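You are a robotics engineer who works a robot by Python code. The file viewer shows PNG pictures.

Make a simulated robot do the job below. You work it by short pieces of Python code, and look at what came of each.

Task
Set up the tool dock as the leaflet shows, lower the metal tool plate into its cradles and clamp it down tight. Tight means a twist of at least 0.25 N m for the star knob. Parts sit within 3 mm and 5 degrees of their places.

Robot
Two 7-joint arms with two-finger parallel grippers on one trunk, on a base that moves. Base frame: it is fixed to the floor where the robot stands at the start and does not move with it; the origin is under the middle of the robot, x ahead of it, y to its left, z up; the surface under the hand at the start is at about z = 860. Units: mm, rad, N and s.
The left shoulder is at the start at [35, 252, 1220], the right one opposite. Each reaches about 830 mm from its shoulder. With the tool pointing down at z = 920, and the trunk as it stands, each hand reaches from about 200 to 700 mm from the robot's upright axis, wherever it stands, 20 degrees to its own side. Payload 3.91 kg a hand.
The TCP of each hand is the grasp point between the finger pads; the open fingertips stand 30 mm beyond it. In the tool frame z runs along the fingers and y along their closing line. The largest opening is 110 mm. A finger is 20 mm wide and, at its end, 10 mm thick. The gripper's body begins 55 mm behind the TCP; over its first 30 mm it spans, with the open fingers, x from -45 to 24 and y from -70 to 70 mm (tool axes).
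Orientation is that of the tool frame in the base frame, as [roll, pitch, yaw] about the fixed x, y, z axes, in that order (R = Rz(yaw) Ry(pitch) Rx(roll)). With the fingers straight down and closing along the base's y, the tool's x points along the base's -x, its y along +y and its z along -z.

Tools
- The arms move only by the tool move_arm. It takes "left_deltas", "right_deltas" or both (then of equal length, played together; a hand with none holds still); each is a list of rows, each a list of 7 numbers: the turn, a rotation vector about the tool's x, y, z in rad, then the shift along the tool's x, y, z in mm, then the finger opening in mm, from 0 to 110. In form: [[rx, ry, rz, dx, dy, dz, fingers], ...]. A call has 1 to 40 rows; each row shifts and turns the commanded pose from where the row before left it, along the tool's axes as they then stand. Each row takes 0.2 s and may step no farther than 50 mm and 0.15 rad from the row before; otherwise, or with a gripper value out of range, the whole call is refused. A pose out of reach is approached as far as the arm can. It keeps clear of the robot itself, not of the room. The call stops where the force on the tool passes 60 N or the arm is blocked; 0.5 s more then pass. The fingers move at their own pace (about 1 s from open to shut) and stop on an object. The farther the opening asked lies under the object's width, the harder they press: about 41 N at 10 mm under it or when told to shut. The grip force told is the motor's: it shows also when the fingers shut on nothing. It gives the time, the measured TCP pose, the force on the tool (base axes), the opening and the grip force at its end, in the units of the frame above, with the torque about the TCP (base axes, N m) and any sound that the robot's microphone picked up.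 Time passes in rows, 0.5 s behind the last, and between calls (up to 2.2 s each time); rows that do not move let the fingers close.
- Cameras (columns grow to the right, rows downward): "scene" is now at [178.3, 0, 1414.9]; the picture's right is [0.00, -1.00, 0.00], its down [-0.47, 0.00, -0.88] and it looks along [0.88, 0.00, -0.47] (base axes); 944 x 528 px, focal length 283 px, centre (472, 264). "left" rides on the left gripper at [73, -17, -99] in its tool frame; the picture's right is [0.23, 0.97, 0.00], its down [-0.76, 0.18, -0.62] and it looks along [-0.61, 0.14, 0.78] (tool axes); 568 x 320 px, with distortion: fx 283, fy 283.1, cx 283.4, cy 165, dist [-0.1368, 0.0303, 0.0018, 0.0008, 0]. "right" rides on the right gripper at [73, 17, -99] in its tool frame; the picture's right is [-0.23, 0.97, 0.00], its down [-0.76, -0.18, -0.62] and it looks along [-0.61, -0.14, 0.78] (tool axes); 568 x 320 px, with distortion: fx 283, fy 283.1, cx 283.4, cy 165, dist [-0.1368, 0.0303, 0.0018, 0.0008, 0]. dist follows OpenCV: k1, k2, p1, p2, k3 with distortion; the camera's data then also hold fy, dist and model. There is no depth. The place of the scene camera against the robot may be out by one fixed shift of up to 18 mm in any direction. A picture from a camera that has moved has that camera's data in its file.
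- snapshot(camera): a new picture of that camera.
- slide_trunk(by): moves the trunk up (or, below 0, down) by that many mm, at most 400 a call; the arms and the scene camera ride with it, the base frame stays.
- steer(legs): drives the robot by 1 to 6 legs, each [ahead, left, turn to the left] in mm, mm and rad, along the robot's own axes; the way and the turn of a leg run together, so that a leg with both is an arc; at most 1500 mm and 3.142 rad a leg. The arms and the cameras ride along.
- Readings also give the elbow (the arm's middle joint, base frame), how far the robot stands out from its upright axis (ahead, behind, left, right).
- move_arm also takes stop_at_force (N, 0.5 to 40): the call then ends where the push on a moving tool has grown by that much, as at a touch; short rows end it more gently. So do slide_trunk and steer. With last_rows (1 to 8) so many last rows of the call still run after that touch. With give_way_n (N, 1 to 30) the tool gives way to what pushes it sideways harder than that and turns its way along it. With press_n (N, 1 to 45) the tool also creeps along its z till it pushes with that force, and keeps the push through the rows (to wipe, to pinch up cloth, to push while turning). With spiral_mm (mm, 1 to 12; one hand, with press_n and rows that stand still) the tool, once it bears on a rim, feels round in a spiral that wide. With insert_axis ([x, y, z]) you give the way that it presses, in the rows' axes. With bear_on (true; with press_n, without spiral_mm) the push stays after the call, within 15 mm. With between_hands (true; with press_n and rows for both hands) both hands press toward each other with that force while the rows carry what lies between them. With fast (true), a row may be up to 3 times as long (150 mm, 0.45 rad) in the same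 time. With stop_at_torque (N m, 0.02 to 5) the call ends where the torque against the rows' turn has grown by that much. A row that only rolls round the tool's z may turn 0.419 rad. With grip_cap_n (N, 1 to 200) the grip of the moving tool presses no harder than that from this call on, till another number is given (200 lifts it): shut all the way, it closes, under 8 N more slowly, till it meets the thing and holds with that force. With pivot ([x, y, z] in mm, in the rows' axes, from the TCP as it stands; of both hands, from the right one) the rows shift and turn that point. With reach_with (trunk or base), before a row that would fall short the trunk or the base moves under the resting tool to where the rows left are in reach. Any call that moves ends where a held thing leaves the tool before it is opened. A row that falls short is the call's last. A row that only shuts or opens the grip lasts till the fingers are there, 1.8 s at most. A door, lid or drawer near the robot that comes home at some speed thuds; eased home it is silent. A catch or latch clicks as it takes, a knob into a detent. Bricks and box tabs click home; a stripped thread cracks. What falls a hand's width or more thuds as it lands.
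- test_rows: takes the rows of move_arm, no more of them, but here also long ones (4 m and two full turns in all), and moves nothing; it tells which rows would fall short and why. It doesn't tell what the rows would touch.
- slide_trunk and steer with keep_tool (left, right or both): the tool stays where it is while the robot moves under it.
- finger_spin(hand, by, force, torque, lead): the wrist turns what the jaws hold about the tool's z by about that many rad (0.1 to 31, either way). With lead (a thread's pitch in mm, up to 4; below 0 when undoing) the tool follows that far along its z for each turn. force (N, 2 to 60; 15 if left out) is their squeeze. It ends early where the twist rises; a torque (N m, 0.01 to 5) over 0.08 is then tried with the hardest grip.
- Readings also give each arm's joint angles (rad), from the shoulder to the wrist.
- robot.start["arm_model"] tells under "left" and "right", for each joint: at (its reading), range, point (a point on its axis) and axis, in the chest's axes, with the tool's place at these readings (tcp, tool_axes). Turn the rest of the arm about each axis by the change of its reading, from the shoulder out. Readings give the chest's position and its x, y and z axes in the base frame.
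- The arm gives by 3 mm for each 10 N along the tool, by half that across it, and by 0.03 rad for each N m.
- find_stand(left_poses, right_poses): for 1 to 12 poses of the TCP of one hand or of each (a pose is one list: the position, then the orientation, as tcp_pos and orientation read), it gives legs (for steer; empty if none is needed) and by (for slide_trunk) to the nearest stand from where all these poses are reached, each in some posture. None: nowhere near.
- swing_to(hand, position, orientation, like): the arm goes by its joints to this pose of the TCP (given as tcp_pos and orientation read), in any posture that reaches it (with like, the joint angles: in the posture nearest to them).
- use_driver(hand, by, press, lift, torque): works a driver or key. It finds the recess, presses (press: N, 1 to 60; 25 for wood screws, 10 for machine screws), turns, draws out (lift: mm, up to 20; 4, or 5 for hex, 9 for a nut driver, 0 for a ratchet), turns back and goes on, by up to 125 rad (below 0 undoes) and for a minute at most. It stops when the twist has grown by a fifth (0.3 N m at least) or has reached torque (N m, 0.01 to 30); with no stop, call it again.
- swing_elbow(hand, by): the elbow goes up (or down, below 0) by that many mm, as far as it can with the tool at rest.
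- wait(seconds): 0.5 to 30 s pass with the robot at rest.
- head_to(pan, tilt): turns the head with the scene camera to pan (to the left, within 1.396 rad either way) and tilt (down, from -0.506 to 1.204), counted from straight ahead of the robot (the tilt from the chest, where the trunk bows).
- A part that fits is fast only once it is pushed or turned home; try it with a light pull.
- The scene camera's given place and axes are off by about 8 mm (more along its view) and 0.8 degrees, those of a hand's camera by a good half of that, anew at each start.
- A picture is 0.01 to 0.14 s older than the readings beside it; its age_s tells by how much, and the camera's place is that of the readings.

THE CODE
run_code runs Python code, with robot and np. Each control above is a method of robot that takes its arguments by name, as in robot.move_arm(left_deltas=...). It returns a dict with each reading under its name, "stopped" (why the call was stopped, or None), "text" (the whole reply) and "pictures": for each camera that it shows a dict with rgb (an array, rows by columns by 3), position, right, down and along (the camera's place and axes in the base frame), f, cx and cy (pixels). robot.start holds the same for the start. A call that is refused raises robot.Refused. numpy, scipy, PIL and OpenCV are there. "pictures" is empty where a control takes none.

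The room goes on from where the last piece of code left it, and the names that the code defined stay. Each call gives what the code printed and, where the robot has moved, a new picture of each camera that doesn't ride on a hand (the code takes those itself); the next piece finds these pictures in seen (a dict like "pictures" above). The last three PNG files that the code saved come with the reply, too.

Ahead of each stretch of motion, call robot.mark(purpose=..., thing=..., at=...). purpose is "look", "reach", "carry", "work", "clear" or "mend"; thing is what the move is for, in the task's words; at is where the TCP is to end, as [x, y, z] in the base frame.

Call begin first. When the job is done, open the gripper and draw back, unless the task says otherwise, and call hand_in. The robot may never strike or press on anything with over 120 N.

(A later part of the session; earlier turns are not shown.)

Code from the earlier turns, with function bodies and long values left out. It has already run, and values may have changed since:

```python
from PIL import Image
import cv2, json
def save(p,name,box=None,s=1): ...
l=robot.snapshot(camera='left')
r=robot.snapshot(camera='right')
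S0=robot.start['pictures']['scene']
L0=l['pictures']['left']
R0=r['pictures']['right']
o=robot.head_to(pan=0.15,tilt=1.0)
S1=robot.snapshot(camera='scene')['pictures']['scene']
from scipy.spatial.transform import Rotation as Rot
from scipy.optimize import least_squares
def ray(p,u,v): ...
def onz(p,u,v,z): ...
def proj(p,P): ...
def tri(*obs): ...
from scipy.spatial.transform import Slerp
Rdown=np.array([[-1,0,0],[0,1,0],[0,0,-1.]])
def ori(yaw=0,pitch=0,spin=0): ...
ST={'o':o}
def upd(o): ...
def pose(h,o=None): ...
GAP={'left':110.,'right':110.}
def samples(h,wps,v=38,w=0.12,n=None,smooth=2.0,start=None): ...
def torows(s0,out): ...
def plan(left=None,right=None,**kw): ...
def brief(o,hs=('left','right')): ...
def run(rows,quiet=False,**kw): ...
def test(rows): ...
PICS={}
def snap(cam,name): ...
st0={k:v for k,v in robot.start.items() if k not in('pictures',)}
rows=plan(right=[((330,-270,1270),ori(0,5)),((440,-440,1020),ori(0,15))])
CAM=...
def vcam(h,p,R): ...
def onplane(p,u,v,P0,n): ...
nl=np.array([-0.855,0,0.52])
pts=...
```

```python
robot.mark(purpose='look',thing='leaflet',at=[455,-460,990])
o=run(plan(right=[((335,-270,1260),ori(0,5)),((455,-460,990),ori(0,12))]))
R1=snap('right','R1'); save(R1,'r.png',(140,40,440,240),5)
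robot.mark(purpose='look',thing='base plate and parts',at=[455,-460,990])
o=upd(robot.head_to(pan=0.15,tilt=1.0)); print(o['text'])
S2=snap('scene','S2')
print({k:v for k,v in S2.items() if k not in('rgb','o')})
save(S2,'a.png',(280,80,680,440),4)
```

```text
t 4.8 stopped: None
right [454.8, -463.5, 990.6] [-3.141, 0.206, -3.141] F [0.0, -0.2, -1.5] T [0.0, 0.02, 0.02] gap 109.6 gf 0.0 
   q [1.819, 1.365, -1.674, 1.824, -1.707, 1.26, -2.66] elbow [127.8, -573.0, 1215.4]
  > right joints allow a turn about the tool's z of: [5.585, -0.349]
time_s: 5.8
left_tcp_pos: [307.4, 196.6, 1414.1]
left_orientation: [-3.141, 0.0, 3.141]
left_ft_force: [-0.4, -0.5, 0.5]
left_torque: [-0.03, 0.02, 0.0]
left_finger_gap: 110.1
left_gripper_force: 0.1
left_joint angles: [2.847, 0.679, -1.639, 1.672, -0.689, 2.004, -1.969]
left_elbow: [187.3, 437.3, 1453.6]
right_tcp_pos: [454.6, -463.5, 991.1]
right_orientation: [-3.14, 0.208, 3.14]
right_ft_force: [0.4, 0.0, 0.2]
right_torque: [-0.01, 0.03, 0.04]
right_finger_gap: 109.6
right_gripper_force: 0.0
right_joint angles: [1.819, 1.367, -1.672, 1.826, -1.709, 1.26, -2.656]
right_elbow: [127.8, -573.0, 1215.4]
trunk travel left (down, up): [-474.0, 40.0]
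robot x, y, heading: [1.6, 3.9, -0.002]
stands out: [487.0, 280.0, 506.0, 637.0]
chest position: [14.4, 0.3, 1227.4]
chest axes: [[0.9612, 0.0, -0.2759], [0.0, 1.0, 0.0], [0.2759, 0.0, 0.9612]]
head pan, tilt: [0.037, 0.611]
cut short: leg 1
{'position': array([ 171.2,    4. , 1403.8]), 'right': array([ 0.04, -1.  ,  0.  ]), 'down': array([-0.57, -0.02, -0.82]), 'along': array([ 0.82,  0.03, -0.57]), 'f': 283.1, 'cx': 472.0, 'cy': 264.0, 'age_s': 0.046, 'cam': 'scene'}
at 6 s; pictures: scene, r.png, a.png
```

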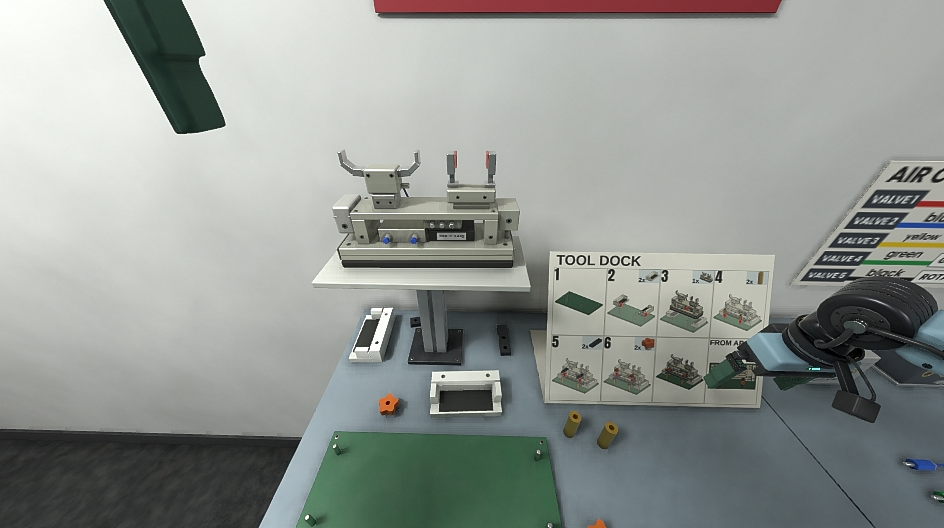

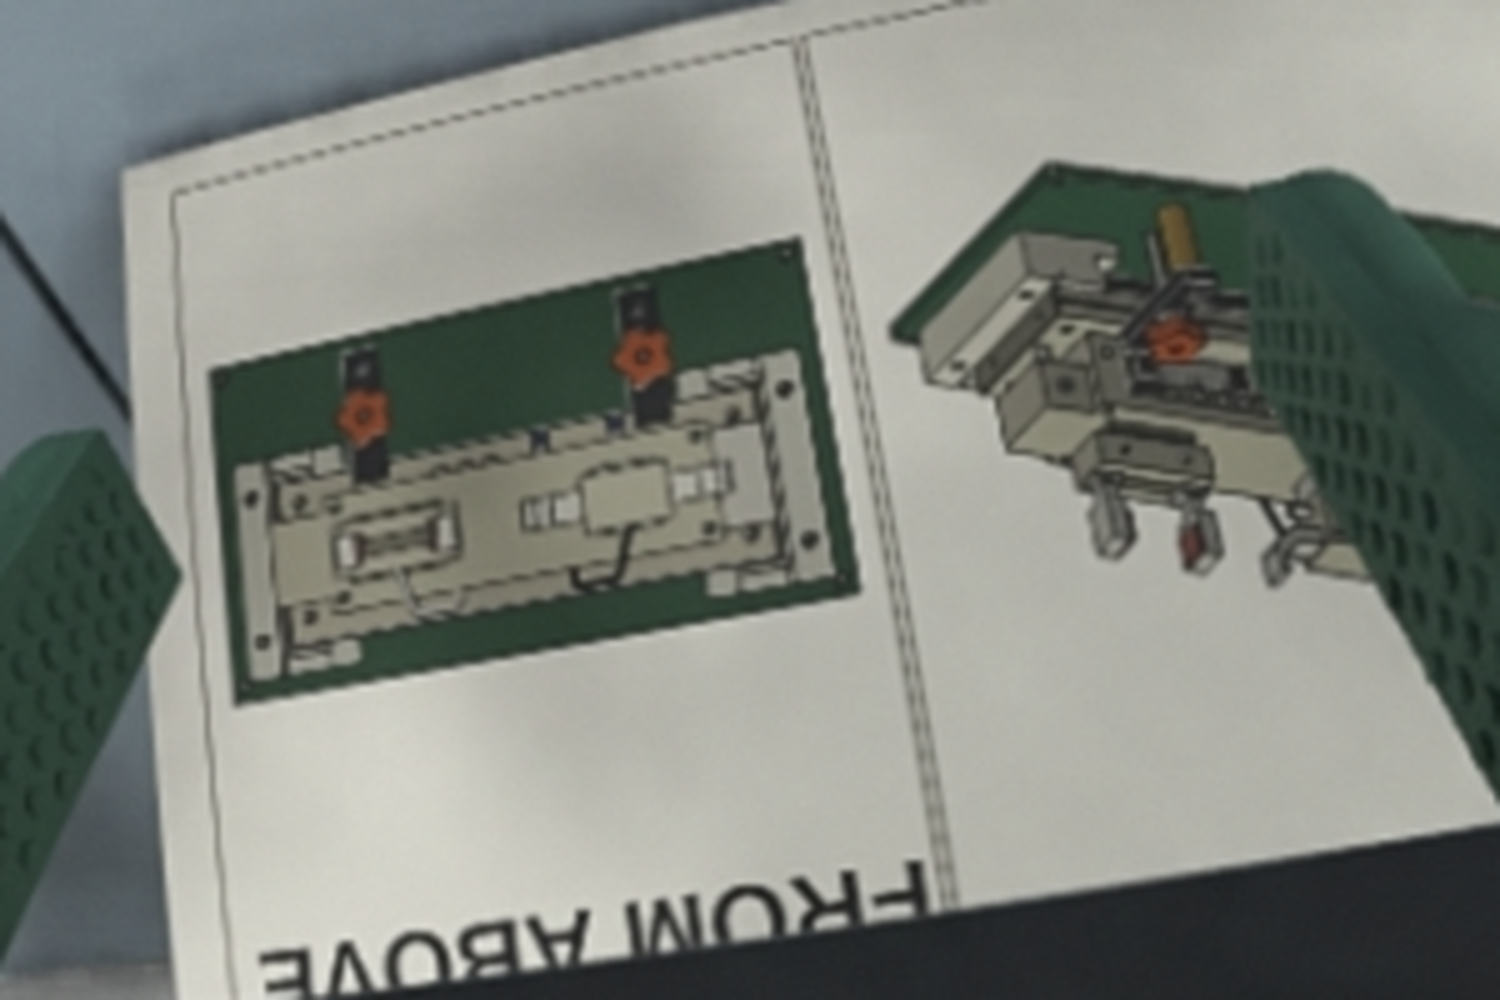

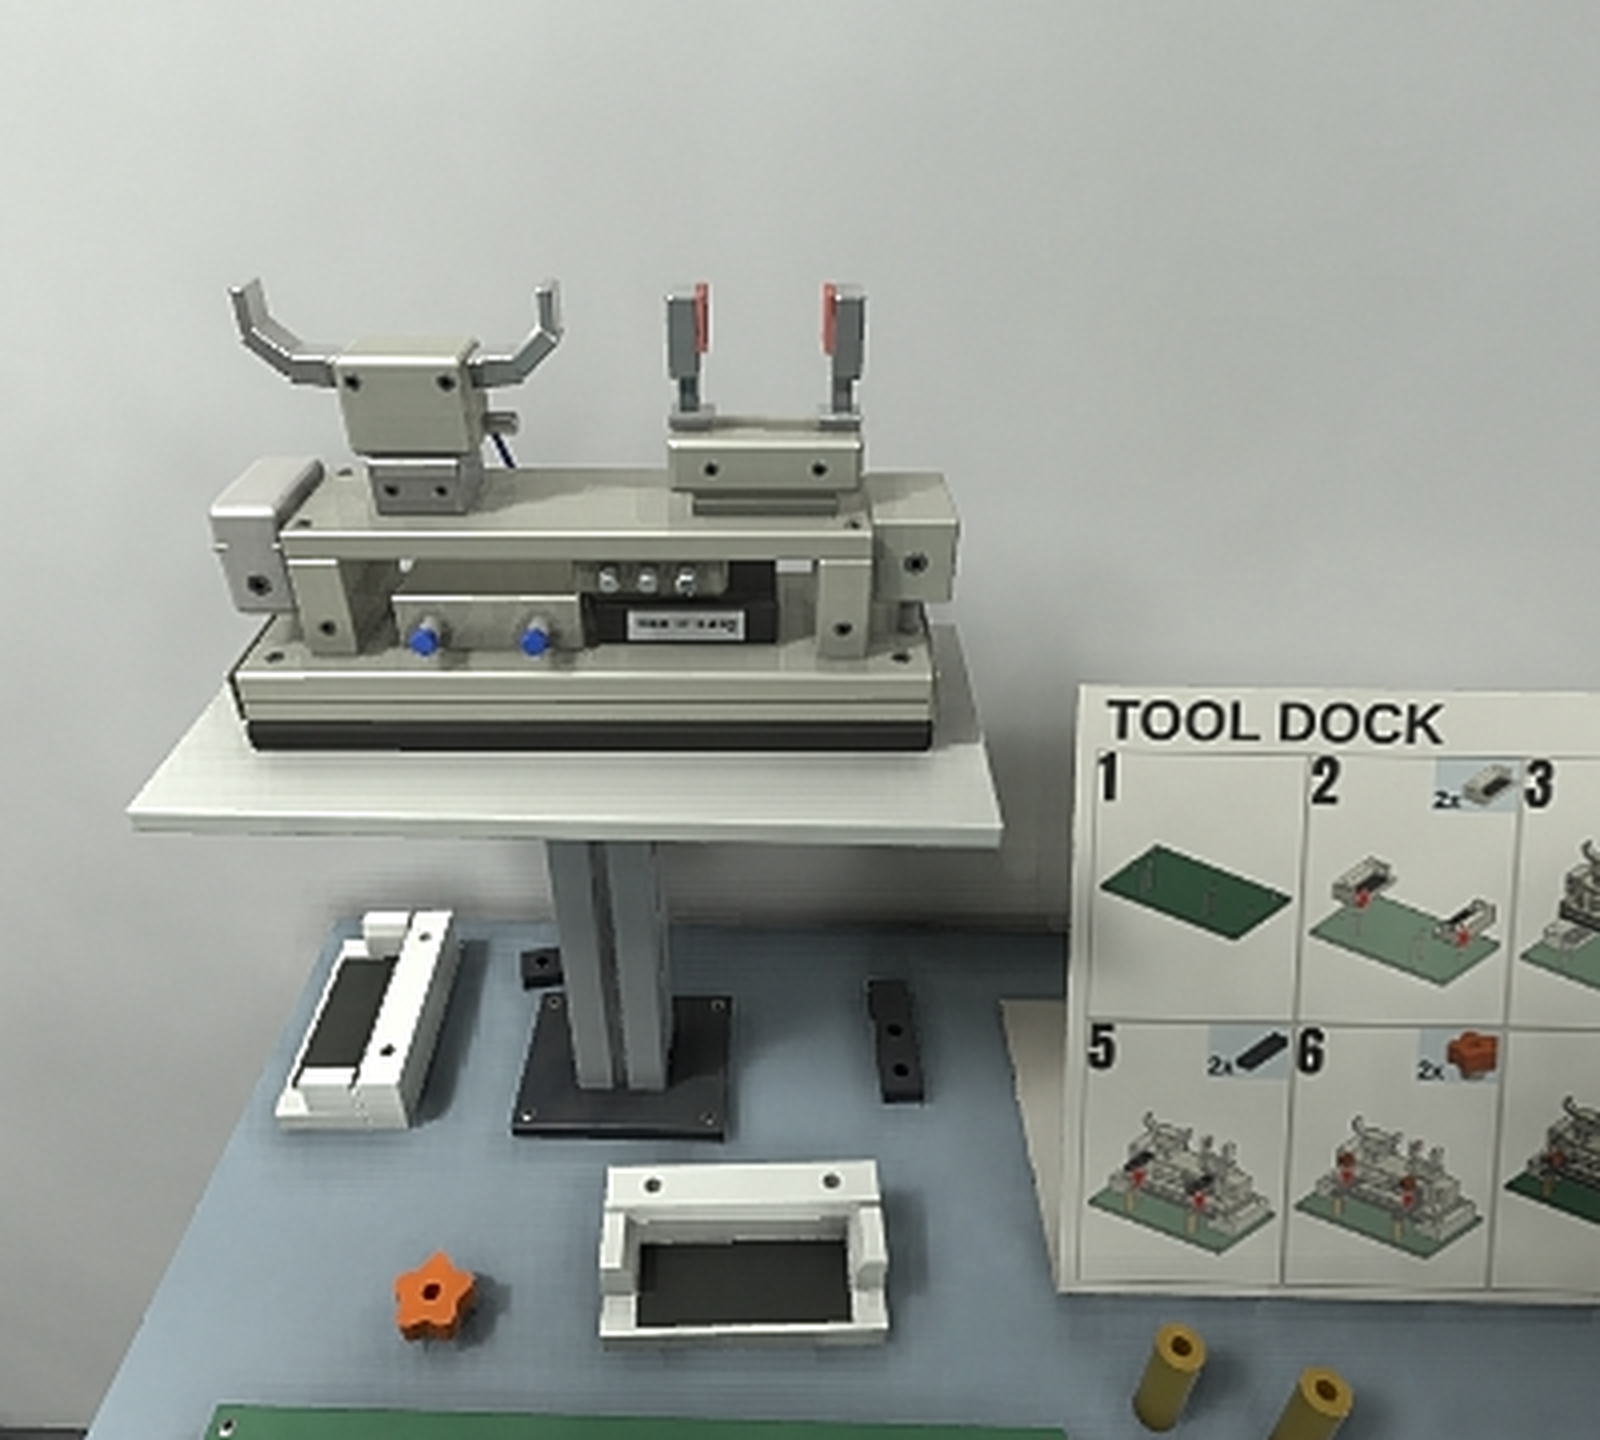

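```python
wl=[((335,270,1290),ori(0,5,-35)),((365,270,1170),ori(0,22,-115)),((400,245,1060),ori(0,42,-180))]
rows=plan(left=wl,w=0.14)
t=test(rows); print(t.keys())
for name,poses in [('pick2',[((615,232,905),ori(0,50,180))]),('place2',[((318,-100,915),ori(0,50,180))]),('both',[((615,232,905),ori(0,50,180)),((318,-100,915),ori(0,50,180))]),
   ('pick1',[((502,38,905),ori(-88,50,180))]),('place1',[((318,238,915),ori(0,50,180))]),
   ('all',[((615,232,905),ori(0,50,180)),((318,-100,915),ori(0,50,180)),((502,38,905),ori(-88,50,180)),((318,238,915),ori(0,50,180))])]:
    ps=[list(map(float,p))+list(Rot.from_matrix(R).as_euler('xyz')) for p,R in poses]
    print(name,robot.find_stand(left_poses=ps)['text'])
save(S2,'a.png',(690,250,944,440),5)
im=Image.fromarray(R1['rgb']).rotate(180).resize((1704,960),Image.LANCZOS); im.save('r.png')
```

```text
26 rows: left hand would fall short: row 21, 22, 23, 24, 25 (row 21: joint 4 at its end (1 is at the shoulder); short by 6.0 mm and 0.07 rad; the last pose is in reach with the trunk moved by -200.0 mm; with reach_with the robot looks for a place from which the rows are in reach)
dict_keys(['stopped', 'text', 'left hand would fall short', 'pictures'])
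pick2 legs: []
by: 0.0
place2 legs: []
by: 0.0
both legs: []
by: 0.0
pick1 legs: []
by: 0.0
place1 legs: [[-75.0, 0.0, 0.0]]
by: 0.0
all legs: [[0.0, -150.0, 0.0]]
by: 0.0
at 6 s; pictures: scene, a.png, r.png
```

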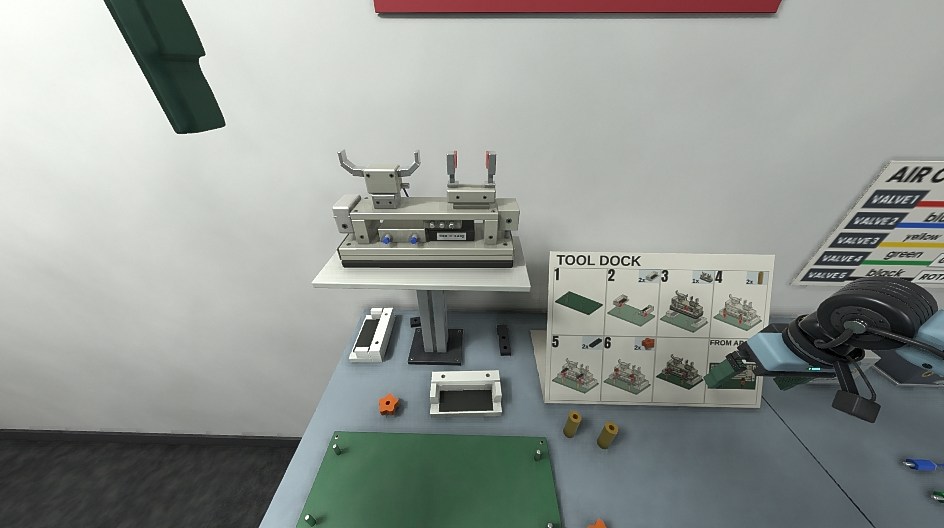

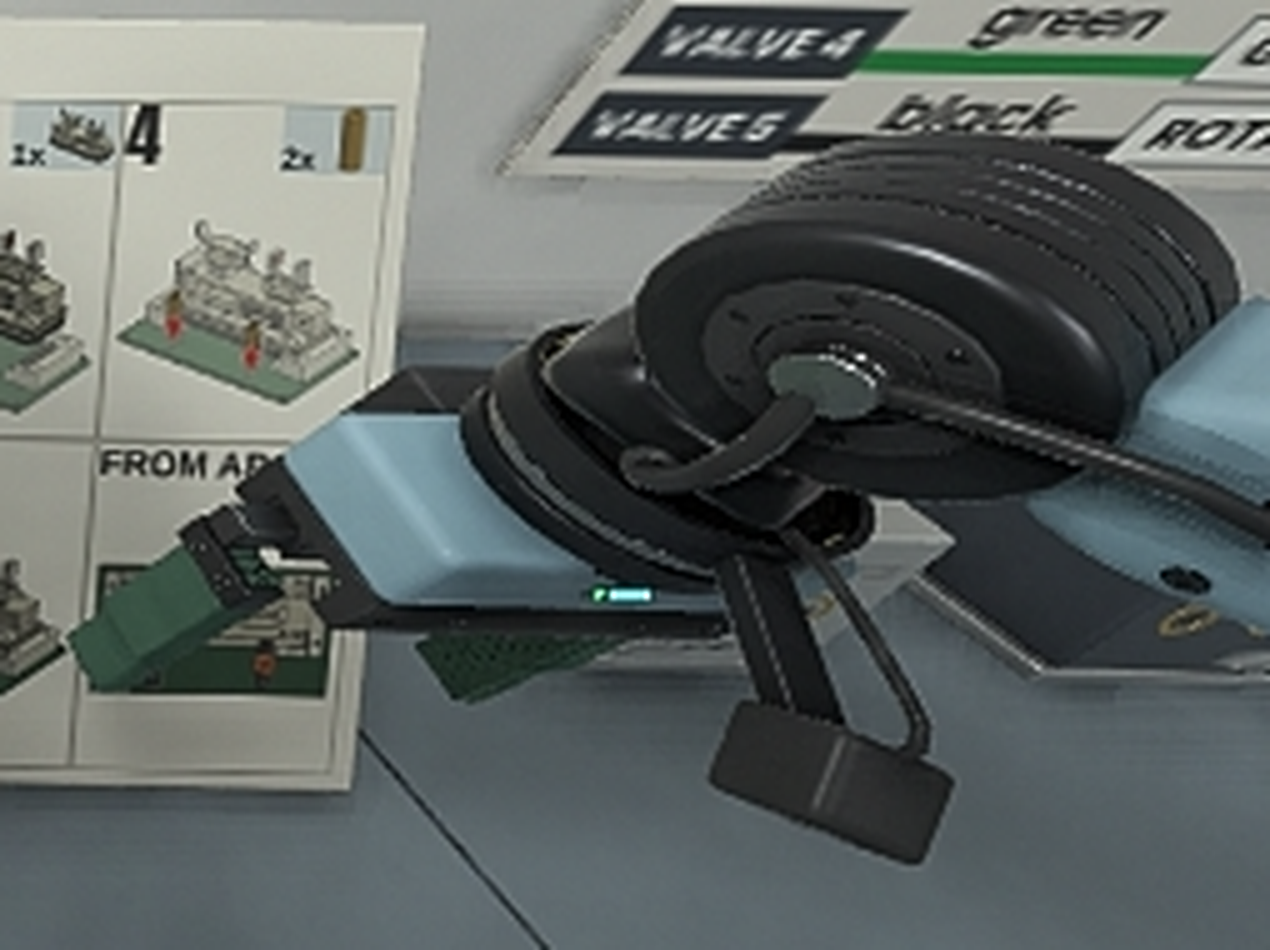

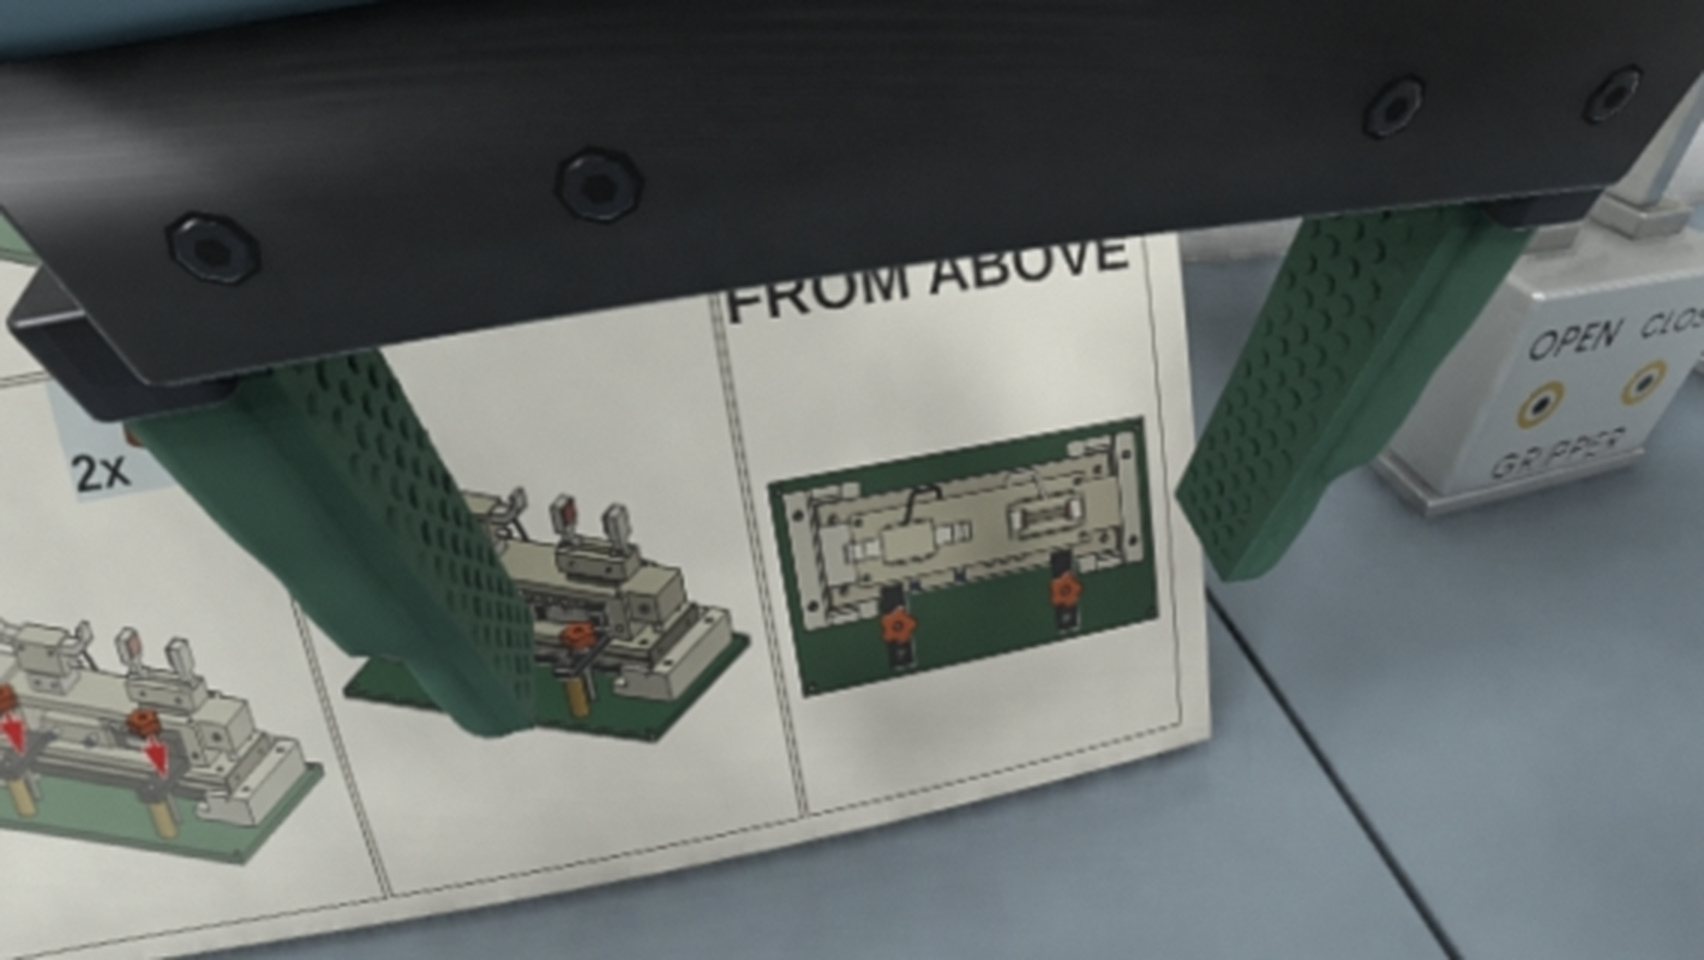

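```python
AM=robot.start['arm_model']
def fk(h,q,o=None):
    o=o or ST['o'];m=AM[h];Rc=np.eye(3);t=np.zeros(3);pts=[];axs=[]
    for i in range(7):
        a=np.array(m['axis'][i]);a/=np.linalg.norm(a);p=np.array(m['point'][i])
        pts.append(Rc@p+t);axs.append(Rc@a)
        Ri=Rot.from_rotvec(a*(q[i]-m['at'][i])).as_matrix()
        t=Rc@(p-Ri@p)+t;Rc=Rc@Ri
    C=np.array(o['chest axes']).T;c=np.array(o['chest position'])
    return C@(Rc@np.array(m['tcp'])+t)+c, C@Rc@np.array(m['tool_axes']).T, np.array(pts)@C.T+c, np.array(axs)@C.T
print(fk('right',ST['o']['right_joint angles']))
def longrows(h,wps,shift=(0,0,0),start=None):
    s0=start or pose(h)
    return torows(s0,[(np.array(w[0],float)+shift,w[1],50) for w in wps])
seq=[((335,270,1290),ori(0,5,-35)),((330,270,1170),ori(0,22,-115)),((400,245,1040),ori(0,45,-180)),((470,232,940),ori(0,50,180)),((612,232,905),ori(0,50,180)),((470,232,960),ori(0,50,180)),((400,100,990),ori(0,50,180)),((330,-100,960),ori(0,50,180)),((320,-100,915),ori(0,50,180)),((330,-100,980),ori(0,50,180)),((420,20,980),ori(-45,50,180)),((502,38,950),ori(-88,50,180)),((502,38,905),ori(-88,50,180)),((440,90,960),ori(-60,50,180)),((330,238,960),ori(0,50,180)),((320,238,915),ori(0,50,180))]
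for sh in [(80,0,0),(120,0,0),(150,0,0),(120,-60,0),(120,60,0)]:
    print(sh,robot.test_rows(left_deltas=longrows('left',seq,sh))['text'])
```

```text
(array([ 455.41, -462.94,  990.12]), array([[-0.98,  0.  ,  0.21],
       [ 0.  ,  1.  , -0.  ],
       [-0.21, -0.  , -0.98]]), array([[  33.62, -181.7 , 1221.88],
       [  33.62, -251.7 , 1221.88],
       [  53.83, -349.46, 1221.25],
       [ 130.09, -571.58, 1215.78],
       [ 230.64, -555.03, 1202.22],
       [ 416.12, -462.64, 1176.02],
       [ 427.51, -462.71, 1122.15]]), array([[ 0.  , -1.  ,  0.  ],
       [-0.03,  0.  , -1.  ],
       [ 0.2 , -0.98, -0.01],
       [ 0.13,  0.02,  0.99],
       [ 0.89,  0.44, -0.13],
       [-0.45,  0.89, -0.1 ],
       [ 0.21, -0.  , -0.98]]))
(80, 0, 0) left hand would fall short: row 15, 16 (row 15: joint 5 at its end (1 is at the shoulder); short by 41.0 mm and 0.244 rad; another posture of the arm reaches the last pose; with reach_with the robot looks for a place from which the rows are in reach)
(120, 0, 0) left hand would fall short: row 15, 16 (row 15: joint 5 at its end (1 is at the shoulder); short by 18.0 mm and 0.105 rad; another posture of the arm reaches the last pose; with reach_with the robot looks for a place from which the rows are in reach)
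(150, 0, 0) left hand would fall short: row 13, 16 (row 13: joint 3, 5 at its end (1 is at the shoulder); short by 9.0 mm and 0.0 rad; another posture of the arm reaches the last pose; with reach_with the robot looks for a place from which the rows are in reach)
(120, -60, 0) left hand would fall short: row 16 (row 16: joint 3, 5 at its end (1 is at the shoulder); short by 8.0 mm and 0.0 rad; another posture of the arm reaches the last pose; with reach_with the robot looks for a place from which the rows are in reach)
(120, 60, 0) left hand would fall short: row 16 (row 16: joint 5 at its end (1 is at the shoulder); short by 44.0 mm and 0.0 rad; another posture of the arm reaches the last pose; with reach_with the robot looks for a place from which the rows are in reach)
at 6 s; pictures: scene
```

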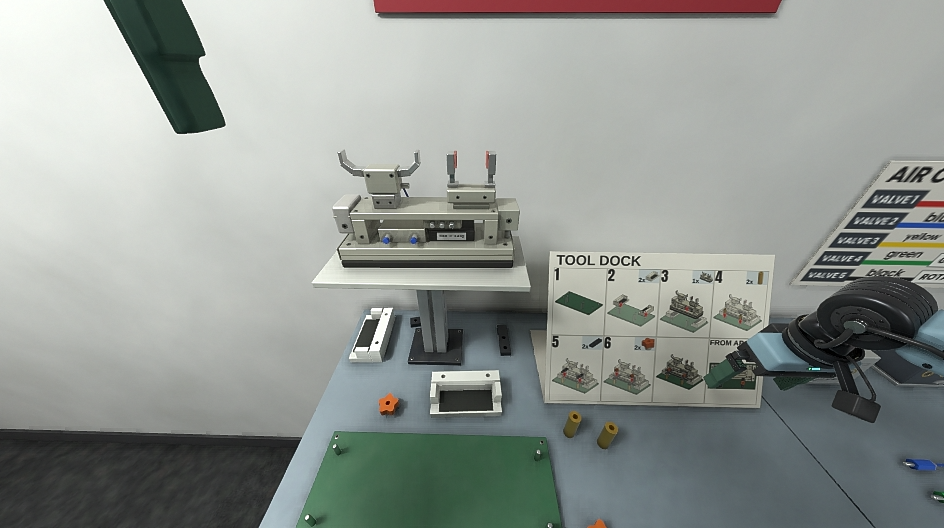

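```python
robot.mark(purpose='reach',thing='cradle',at=[187,197,1414])
o=upd(robot.steer(legs=[[-125,0,0]])); print(o['text'])
S3=snap('scene','S3'); L1=snap('left','L1'); R2=snap('right','R2')
print({k:v for k,v in S3.items() if k not in('rgb','o')})
save(S3,'a.png',(290,330,660,528),4.5)
save(L1,'l.png',(0,0,400,240),4)
save(R2,'r.png',None,3)
```

```text
time_s: 7.7
left_tcp_pos: [181.7, 196.7, 1413.5]
left_orientation: [3.14, -0.002, 3.141]
left_ft_force: [-1.0, -0.5, -0.4]
left_torque: [-0.01, -0.02, 0.0]
left_finger_gap: 110.1
left_gripper_force: 0.0
left_joint angles: [2.847, 0.679, -1.639, 1.672, -0.689, 2.004, -1.969]
left_elbow: [56.9, 440.4, 1454.4]
right_tcp_pos: [327.8, -463.2, 990.4]
right_orientation: [-3.14, 0.208, 3.14]
right_ft_force: [-0.3, 0.5, -0.6]
right_torque: [0.02, 0.02, 0.03]
right_finger_gap: 109.6
right_gripper_force: 0.1
right_joint angles: [1.819, 1.367, -1.672, 1.826, -1.709, 1.26, -2.656]
right_elbow: [3.7, -572.5, 1215.7]
trunk travel left (down, up): [-476.0, 38.0]
robot x, y, heading: [-128.7, 0.5, 0.003]
stands out: [488.0, 280.0, 506.0, 637.0]
chest position: [-113.5, 1.1, 1227.9]
chest axes: [[0.961, 0.0, -0.2767], [0.0, 1.0, 0.0], [0.2767, 0.0, 0.961]]
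head pan, tilt: [0.037, 0.611]
{'position': array([  44.2,    4. , 1403.6]), 'right': array([ 0.04, -1.  ,  0.  ]), 'down': array([-0.57, -0.02, -0.82]), 'along': array([ 0.82,  0.03, -0.57]), 'f': 283.1, 'cx': 472.0, 'cy': 264.0, 'age_s': 0.02, 'cam': 'scene'}
at 8 s; pictures: scene, a.png, l.png, r.png
```

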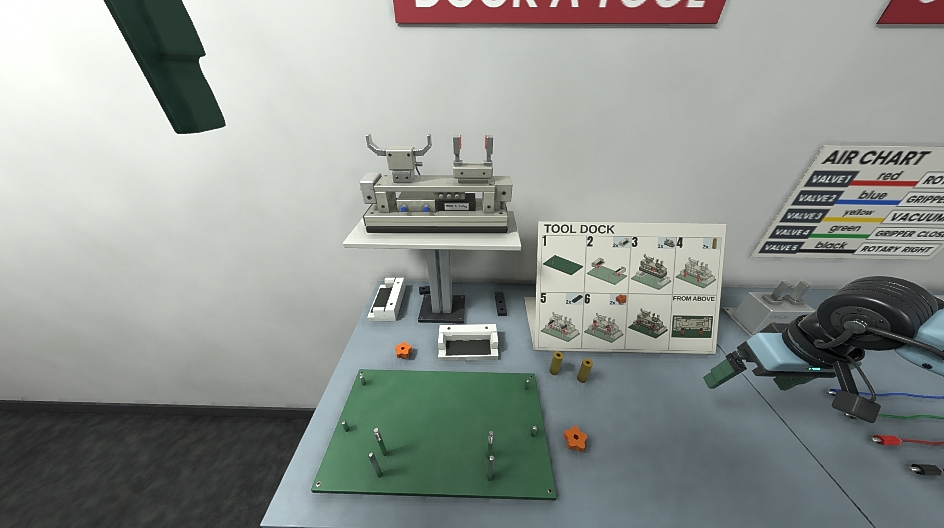

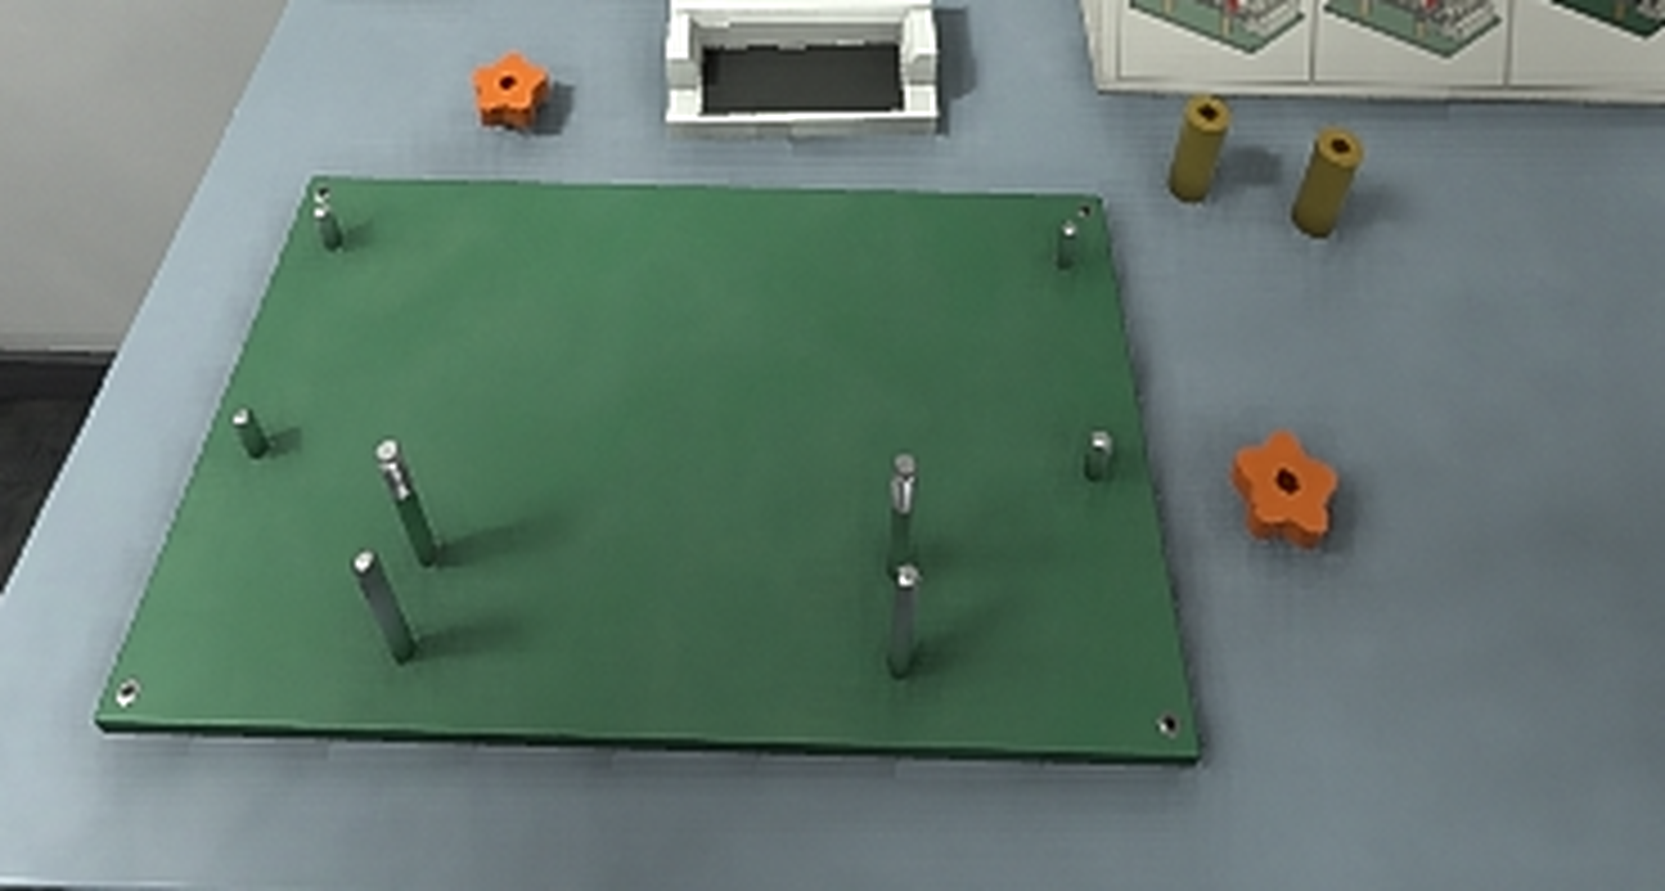

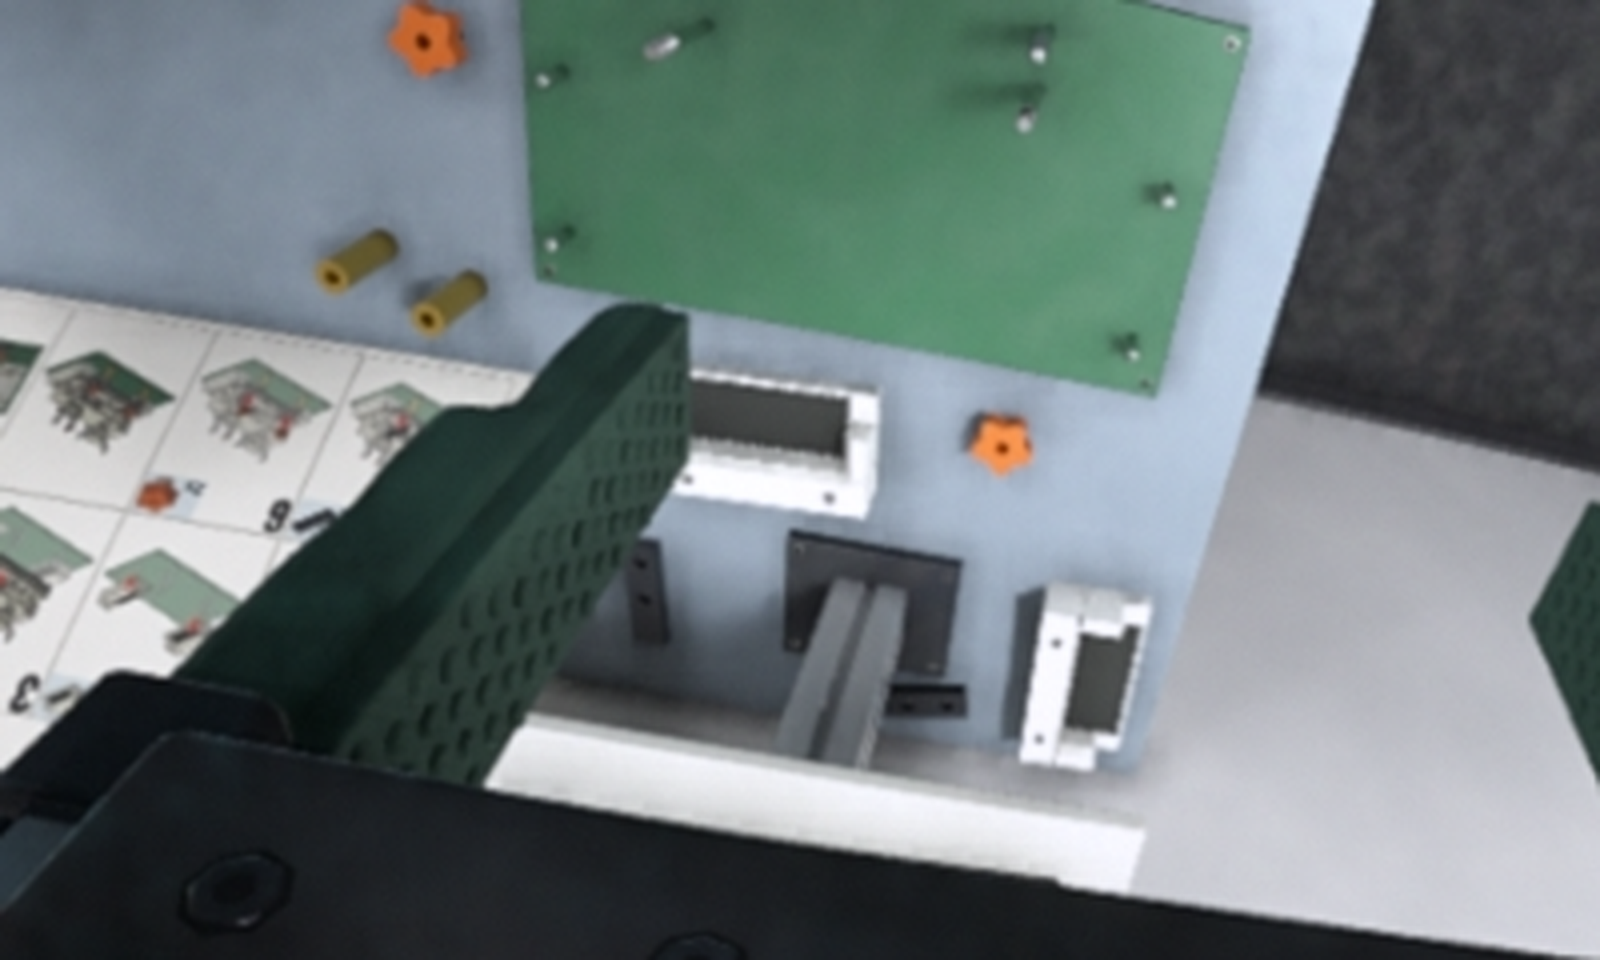

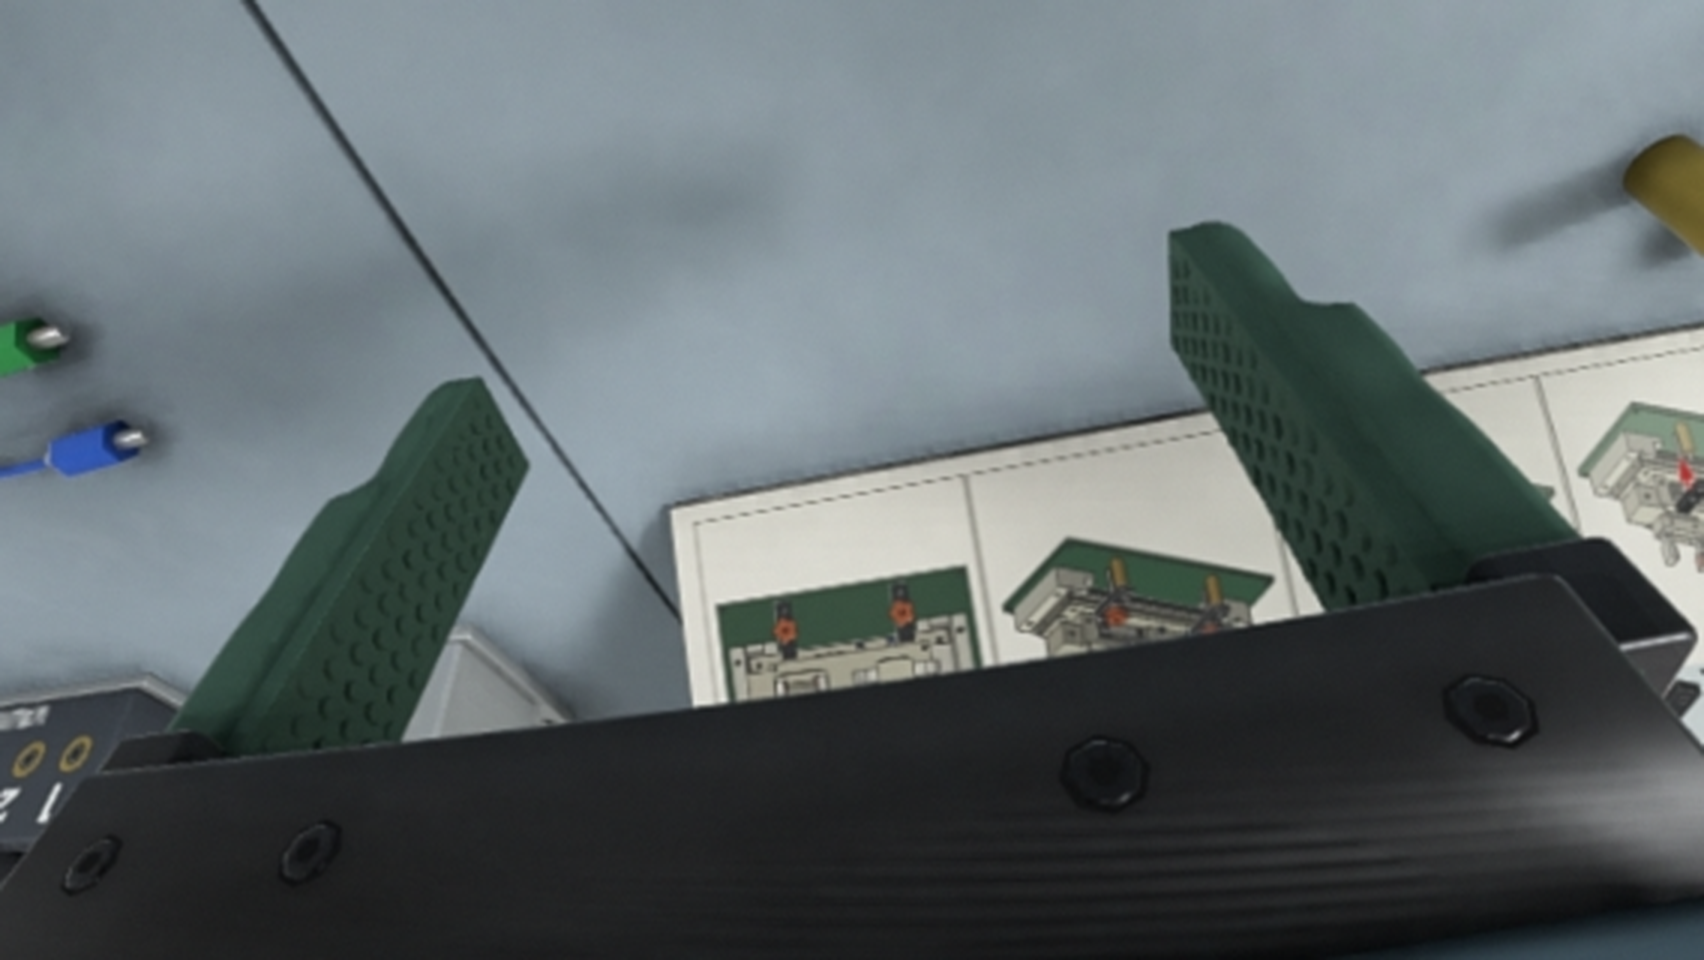

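```python
from PIL import ImageDraw
OBS={}
def addz(pic,x0,y0,s,d):
    for k,(X,Y) in d.items(): OBS[(pic,k)]=np.array([x0+X/s-0.5,y0+Y/s-0.5])
addz('S3',290,330,4.5,dict(sFL=(127,692),sFR=(1168,724),sBL=(322,192),sBR=(1085,211),pLf=(322,213),pLn=(242,417),pRf=(1069,230),pRn=(1101,441),stL=(388,450),poL=(364,561),stR=(904,464),poR=(907,574),k1=(507,82),k2=(1288,481),sp1=(1208,110),sp2=(1340,147)))
addz('L1',0,0,4,dict(sFL=(1231,43),sBL=(1146,384),sBR=(547,271),pLf=(1133,353),pLn=(1169,201),pRf=(552,244),pRn=(544,79),stL=(1025,122),poL=(1039,54),stR=(653,49),k1=(1002,448),k2=(422,41),sp1=(428,319),sp2=(332,276),c1L=(829,498),c1R=(687,480),c2n=(1056,642),c2f=(1039,738),fFR=(800,548),fFL=(950,570),fBR=(796,643),fBL=(935,666),aN=(641,564),aM=(645,599),bN=(948,706),bM=(908,707)))
addz('S0',280,180,4,dict(sBL=(140,1282),sBR=(1041,1271),pLf=(131,1333),pRf=(1028,1320),k1=(373,1112),c1L=(613,980),c1R=(802,969),c2n=(332,837),c2f=(375,709),fFL=(480,902),fFR=(671,901),fBL=(510,775),fBR=(682,774),aN=(872,840),aM=(864,796),bN=(498,733),tbL=(223,430),tbR=(856,416),hL=(208,357),hR=(869,325),cL=(279,400),cR=(797,389),dL=(256,299),dR=(806,290),bl1=(376,411),bl2=(488,409)))
addz('S2',280,80,4,dict(sBL=(227,1425),k1=(431,1292),c1L=(653,1185),c1R=(832,1181),c2n=(387,1051),c2f=(425,937),fFL=(528,1115),fFR=(709,1118),fBL=(554,1002),fBR=(718,1005),aN=(901,1070),aM=(894,1029),bN=(542,961),tbL=(274,657),tbR=(901,657),hL=(259,584),hR=(915,563),cL=(327,627),cR=(843,628),dL=(304,524),dR=(853,524),bl1=(424,641),bl2=(534,641),sp1=(1181,1345),sp2=(1327,1390)))
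addz('L0',100,0,5,dict(sBL=(998,216),sBR=(170,58),pLf=(982,163),k1=(797,313),c1L=(555,383),c1R=(359,357),c2n=(866,602),fFL=(715,510),fFR=(513,469),fBL=(697,647),tbL=(835,968),cL=(756,986),hL=(829,1047),bl1=(629,941),bl2=(489,919)))
addz('R0',0,0,2,dict(sBL=(914,42),sBR=(563,110),pLf=(905,22),pRf=(570,89),k1=(843,113),c1L=(753,180),c1R=(670,199),sp1=(513,158),sp2=(456,156),k2=(471,3),aN=(641,263),aM=(644,285)))
def blob(pic,uv,r=3.0,dark=True,it=3):
    g=np.asarray(PICS[pic]['rgb'],float).mean(2);u,v=uv
    for _ in range(it):
        R=int(np.ceil(r*1.6));x0=max(0,int(round(u))-R);y0=max(0,int(round(v))-R)
        w=g[y0:int(round(v))+R+1,x0:int(round(u))+R+1];yy,xx=np.mgrid[y0:y0+w.shape[0],x0:x0+w.shape[1]]
        d=np.hypot(xx-u,yy-v);w=w if dark else -w
        bg=np.median(w[(d>r)&(d<=r*1.6)]);lo=w[d<=r].min()
        m=np.clip((bg-w)/(bg-lo+1e-6)-0.3,0,0.5)*(d<=r)
        if m.sum()==0: break
        u,v=(m*xx).sum()/m.sum(),(m*yy).sum()/m.sum()
    return np.array([u,v])
def montage(items,name,half=9,s=8,cols=10):
    W=(2*half+1)*s;rows=(len(items)+cols-1)//cols
    M=Image.new('RGB',(cols*W,rows*W));D=ImageDraw.Draw(M)
    for i,(pic,k,uv) in enumerate(items):
        x0=int(round(uv[0]))-half;y0=int(round(uv[1]))-half
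        im=Image.fromarray(PICS[pic]['rgb']).crop((x0,y0,x0+2*half+1,y0+2*half+1)).resize((W,W),Image.BICUBIC)
        X,Y=(i%cols)*W,(i//cols)*W;M.paste(im,(X,Y))
        cx=X+(uv[0]-x0+.5)*s;cy=Y+(uv[1]-y0+.5)*s
        D.line([cx-5,cy,cx+5,cy],fill='red');D.line([cx,cy-5,cx,cy+5],fill='red');D.text((X+2,Y+2),pic+' '+k,fill='cyan')
    M.save(name)
DEL={c:np.zeros(6) for c in('scene','left','right')};DEL['shift']=np.zeros(3)
PD={};PTS={};SIG={}
def cal(pic,DEL_=None,pd=None):
    p=PICS[pic] if isinstance(pic,str) else pic;DEL_=DEL_ or DEL;d=DEL_[p['cam']]
    M=np.array([p['right'],p['down'],p['along']],float).T;U,_,Vt=np.linalg.svd(M);M=U@Vt
    pos=np.array(p['position'],float)+M@d[:3];M2=M@Rot.from_rotvec(d[3:]).as_matrix()
    if p['cam']=='scene': pos=pos+DEL_['shift']
    if pd is None and isinstance(pic,str): pd=PD.get(pic)
    if pd is not None: pos=pos+pd[:3];M2=Rot.from_rotvec(pd[3:]).as_matrix()@M2
    q={k:p[k] for k in('f','cx','cy','fy','dist','rgb') if k in p};q.update(position=pos,right=M2[:,0],down=M2[:,1],along=M2[:,2]);return q
EXTRA=[]
def BA(verbose=True):
    pics=sorted({a for a,b in OBS});cnt={}
    for a,b in OBS: cnt[b]=cnt.get(b,0)+1
    fs=sorted(k for k in cnt if cnt[k]>=2)
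    for k in fs:
        if k not in PTS: PTS[k]=tri(*[(cal(a),*uv) for (a,b),uv in OBS.items() if b==k])[0]
    x0=np.concatenate([DEL['scene'],DEL['left'],DEL['right'],DEL['shift']]+[PD.get(p,np.zeros(6)) for p in pics]+[PTS[k] for k in fs])
    n0=21+6*len(pics);by={p:[(fs.index(b),uv,SIG.get((a,b),SIG.get(b,0.35))) for (a,b),uv in OBS.items() if a==p and b in fs] for p in pics}
    def unpack(x): return dict(scene=x[:6],left=x[6:12],right=x[12:18],shift=x[18:21]),x[21:n0].reshape(-1,6),x[n0:].reshape(-1,3)
    def res(x):
        D,pd,P=unpack(x);r=[]
        for i,p in enumerate(pics):
            if by[p]:
                idx=[j for j,_,_ in by[p]];e=((proj(cal(p,D,pd[i]),P[idx])-np.array([uv for _,uv,_ in by[p]]))/np.array([[s] for _,_,s in by[p]])).ravel()
                r.append(np.sign(e)*np.sqrt(2*4*(np.sqrt(1+e*e/4)-1)))
        r+= [D['scene']/[5,5,8,.01,.01,.01],D['left']/[3,3,4,.006,.006,.006],D['right']/[3,3,4,.006,.006,.006],D['shift']/8,(pd/[.5,.5,.5,.0015,.0015,.0015]).ravel()]
        PP=dict(zip(fs,P))
        for f in EXTRA: r.append(np.atleast_1d(f(PP,D)))
        return np.concatenate(r)
    s=least_squares(res,x0,x_scale='jac',max_nfev=25);D,pd,P=unpack(s.x)
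    DEL.update({k:v.copy() for k,v in D.items()});PD.update({p:pd[i].copy() for i,p in enumerate(pics)});PTS.update({k:P[i].copy() for i,k in enumerate(fs)})
    C=np.sqrt(np.diag(np.linalg.pinv(s.jac.T@s.jac)));BA.sd=dict(zip(fs,C[n0:].reshape(-1,3)))
    if verbose:
        print('cost',round(s.cost,1),'nobs',len(OBS))
        for c,j in (('scene',0),('left',6),('right',12)): print(c,DEL[c][:3],np.degrees(DEL[c][3:]),'sd',C[j:j+3],np.degrees(C[j+3:j+6]))
        print('shift',DEL['shift'])
        bad=[(a,b,(proj(cal(a),PTS[b])[0]-uv).round(1).tolist()) for (a,b),uv in OBS.items() if b in fs and np.linalg.norm(proj(cal(a),PTS[b])[0]-uv)>1.0];print('bad',bad)
def show(ks=None):
    for k in ks or sorted(PTS): print(k,PTS[k].round(1),BA.sd.get(k,np.zeros(3)).round(1))
for k in ('pLf','pLn','pRf','pRn','stL','stR','poL','poR','bl1','bl2'): SIG[k]=0.6
EXTRA.append(lambda P,D:[(P['sBL'][2]-P[k][2])/0.3 for k in('sBR','sFL')]+[(P['pLf'][2]-P[k][2])/0.3 for k in('pLn','pRf','pRn')]+[(P['stL'][2]-P['stR'][2])/0.3,(P['sp1'][2]-P['sp2'][2])/0.3,(P['k1'][2]-P['k2'][2])/0.3]+[(P['c1L'][2]-P[k][2])/0.3 for k in('c1R','c2n','c2f')]+[(P['fFL'][2]-P[k][2])/0.3 for k in('fFR','fBL','fBR')])
BA();show()
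```

```text
cost 41.1 nobs 120
scene [ 0.78 -0.76 -8.96] [0.13 0.54 0.2 ] sd [4.28 3.82 4.93] [0.23 0.24 0.2 ]
left [-0.15 -0.62 -1.25] [ 0.1  -0.34  0.2 ] sd [2.54 2.48 2.84] [0.22 0.21 0.2 ]
right [1.06 0.75 3.3 ] [ 0.09  0.13 -0.33] sd [2.6  2.47 2.89] [0.26 0.25 0.21]
shift [-7.66 -1.95  5.78]
bad [('L1', 'fFL', [-0.4, 1.0]), ('R0', 'pLf', [3.7, 0.4])]
aM [625.7 -64.4 873.3] [5.8 3.4 6.9]
aN [589.6 -64.7 879.9] [5.3 3.3 6.6]
bN [670.3 160.5 879.1] [6.3 3.5 6.8]
bl1 [ 559.6  154.3 1180.8] [4.5 2.9 4.1]
bl2 [ 560.2  108.7 1181.1] [4.5 2.8 4.1]
c1L [493.7  67.6 906.3] [4.1 2.9 5.4]
c1R [498.4 -22.1 906.3] [4.1 3.  5.4]
c2f [663.  229.9 906.3] [5.3 3.6 5.4]
c2n [573.5 226.3 906.3] [4.6 3.4 5.4]
cL [ 569.9  197.9 1180.6] [4.3 3.  3.9]
cR [ 586.4  -19.4 1174.9] [31.   3.2 18.1]
dL [ 557.5  191.2 1233.3] [26.3 12.9 12.7]
dR [ 572.   -21.3 1229.6] [28.1  3.2 13.3]
fBL [636.9 146.8 877.9] [5.2 3.3 5.8]
fBR [637.9  44.8 877.9] [5.2 3.2 5.8]
fFL [554.2 146.4 877.9] [4.6 3.2 5.8]
fFR [554.6  45.1 877.9] [4.6 3.1 5.8]
hL [ 573.9  224.3 1198.7] [4.4 3.  3.8]
hR [ 594.7  -49.6 1202. ] [31.5  4.6 16.1]
k1 [444.1 168.5 891.6] [3.9 3.1 5.4]
k2 [ 265.8 -173.6  891.6] [3.3 3.4 5.4]
pLf [362.2 231.2 901.3] [3.6 3.3 5.5]
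pLn [273.1 232.  901.4] [3.4 3.3 5.5]
pRf [ 363.4 -102.   901.4] [3.6 3.2 5.5]
pRn [ 273.4 -102.2  901.4] [3.4 3.2 5.5]
poL [206.  152.7 950.9] [3.3 2.9 6.1]
sBL [387.2 245.7 880.3] [3.7 3.3 5.5]
sBR [ 387.9 -114.9  880.3] [3.7 3.2 5.5]
sFL [190.7 245.  880.3] [3.2 3.2 5.5]
sp1 [ 412.3 -170.6  921.8] [3.8 3.4 5.6]
sp2 [ 395.3 -226.2  921.8] [3.8 3.7 5.6]
stL [235.4 152.  961.5] [3.3 2.9 5.6]
stR [235.4 -22.5 961.5] [3.3 2.9 5.6]
tbL [ 569.5  224.  1166.1] [4.4 3.1 4. ]
tbR [ 593.2  -46.2 1156.7] [32.3  4.5 19.9]
at 8 s; pictures: none, as the robot has not moved
```

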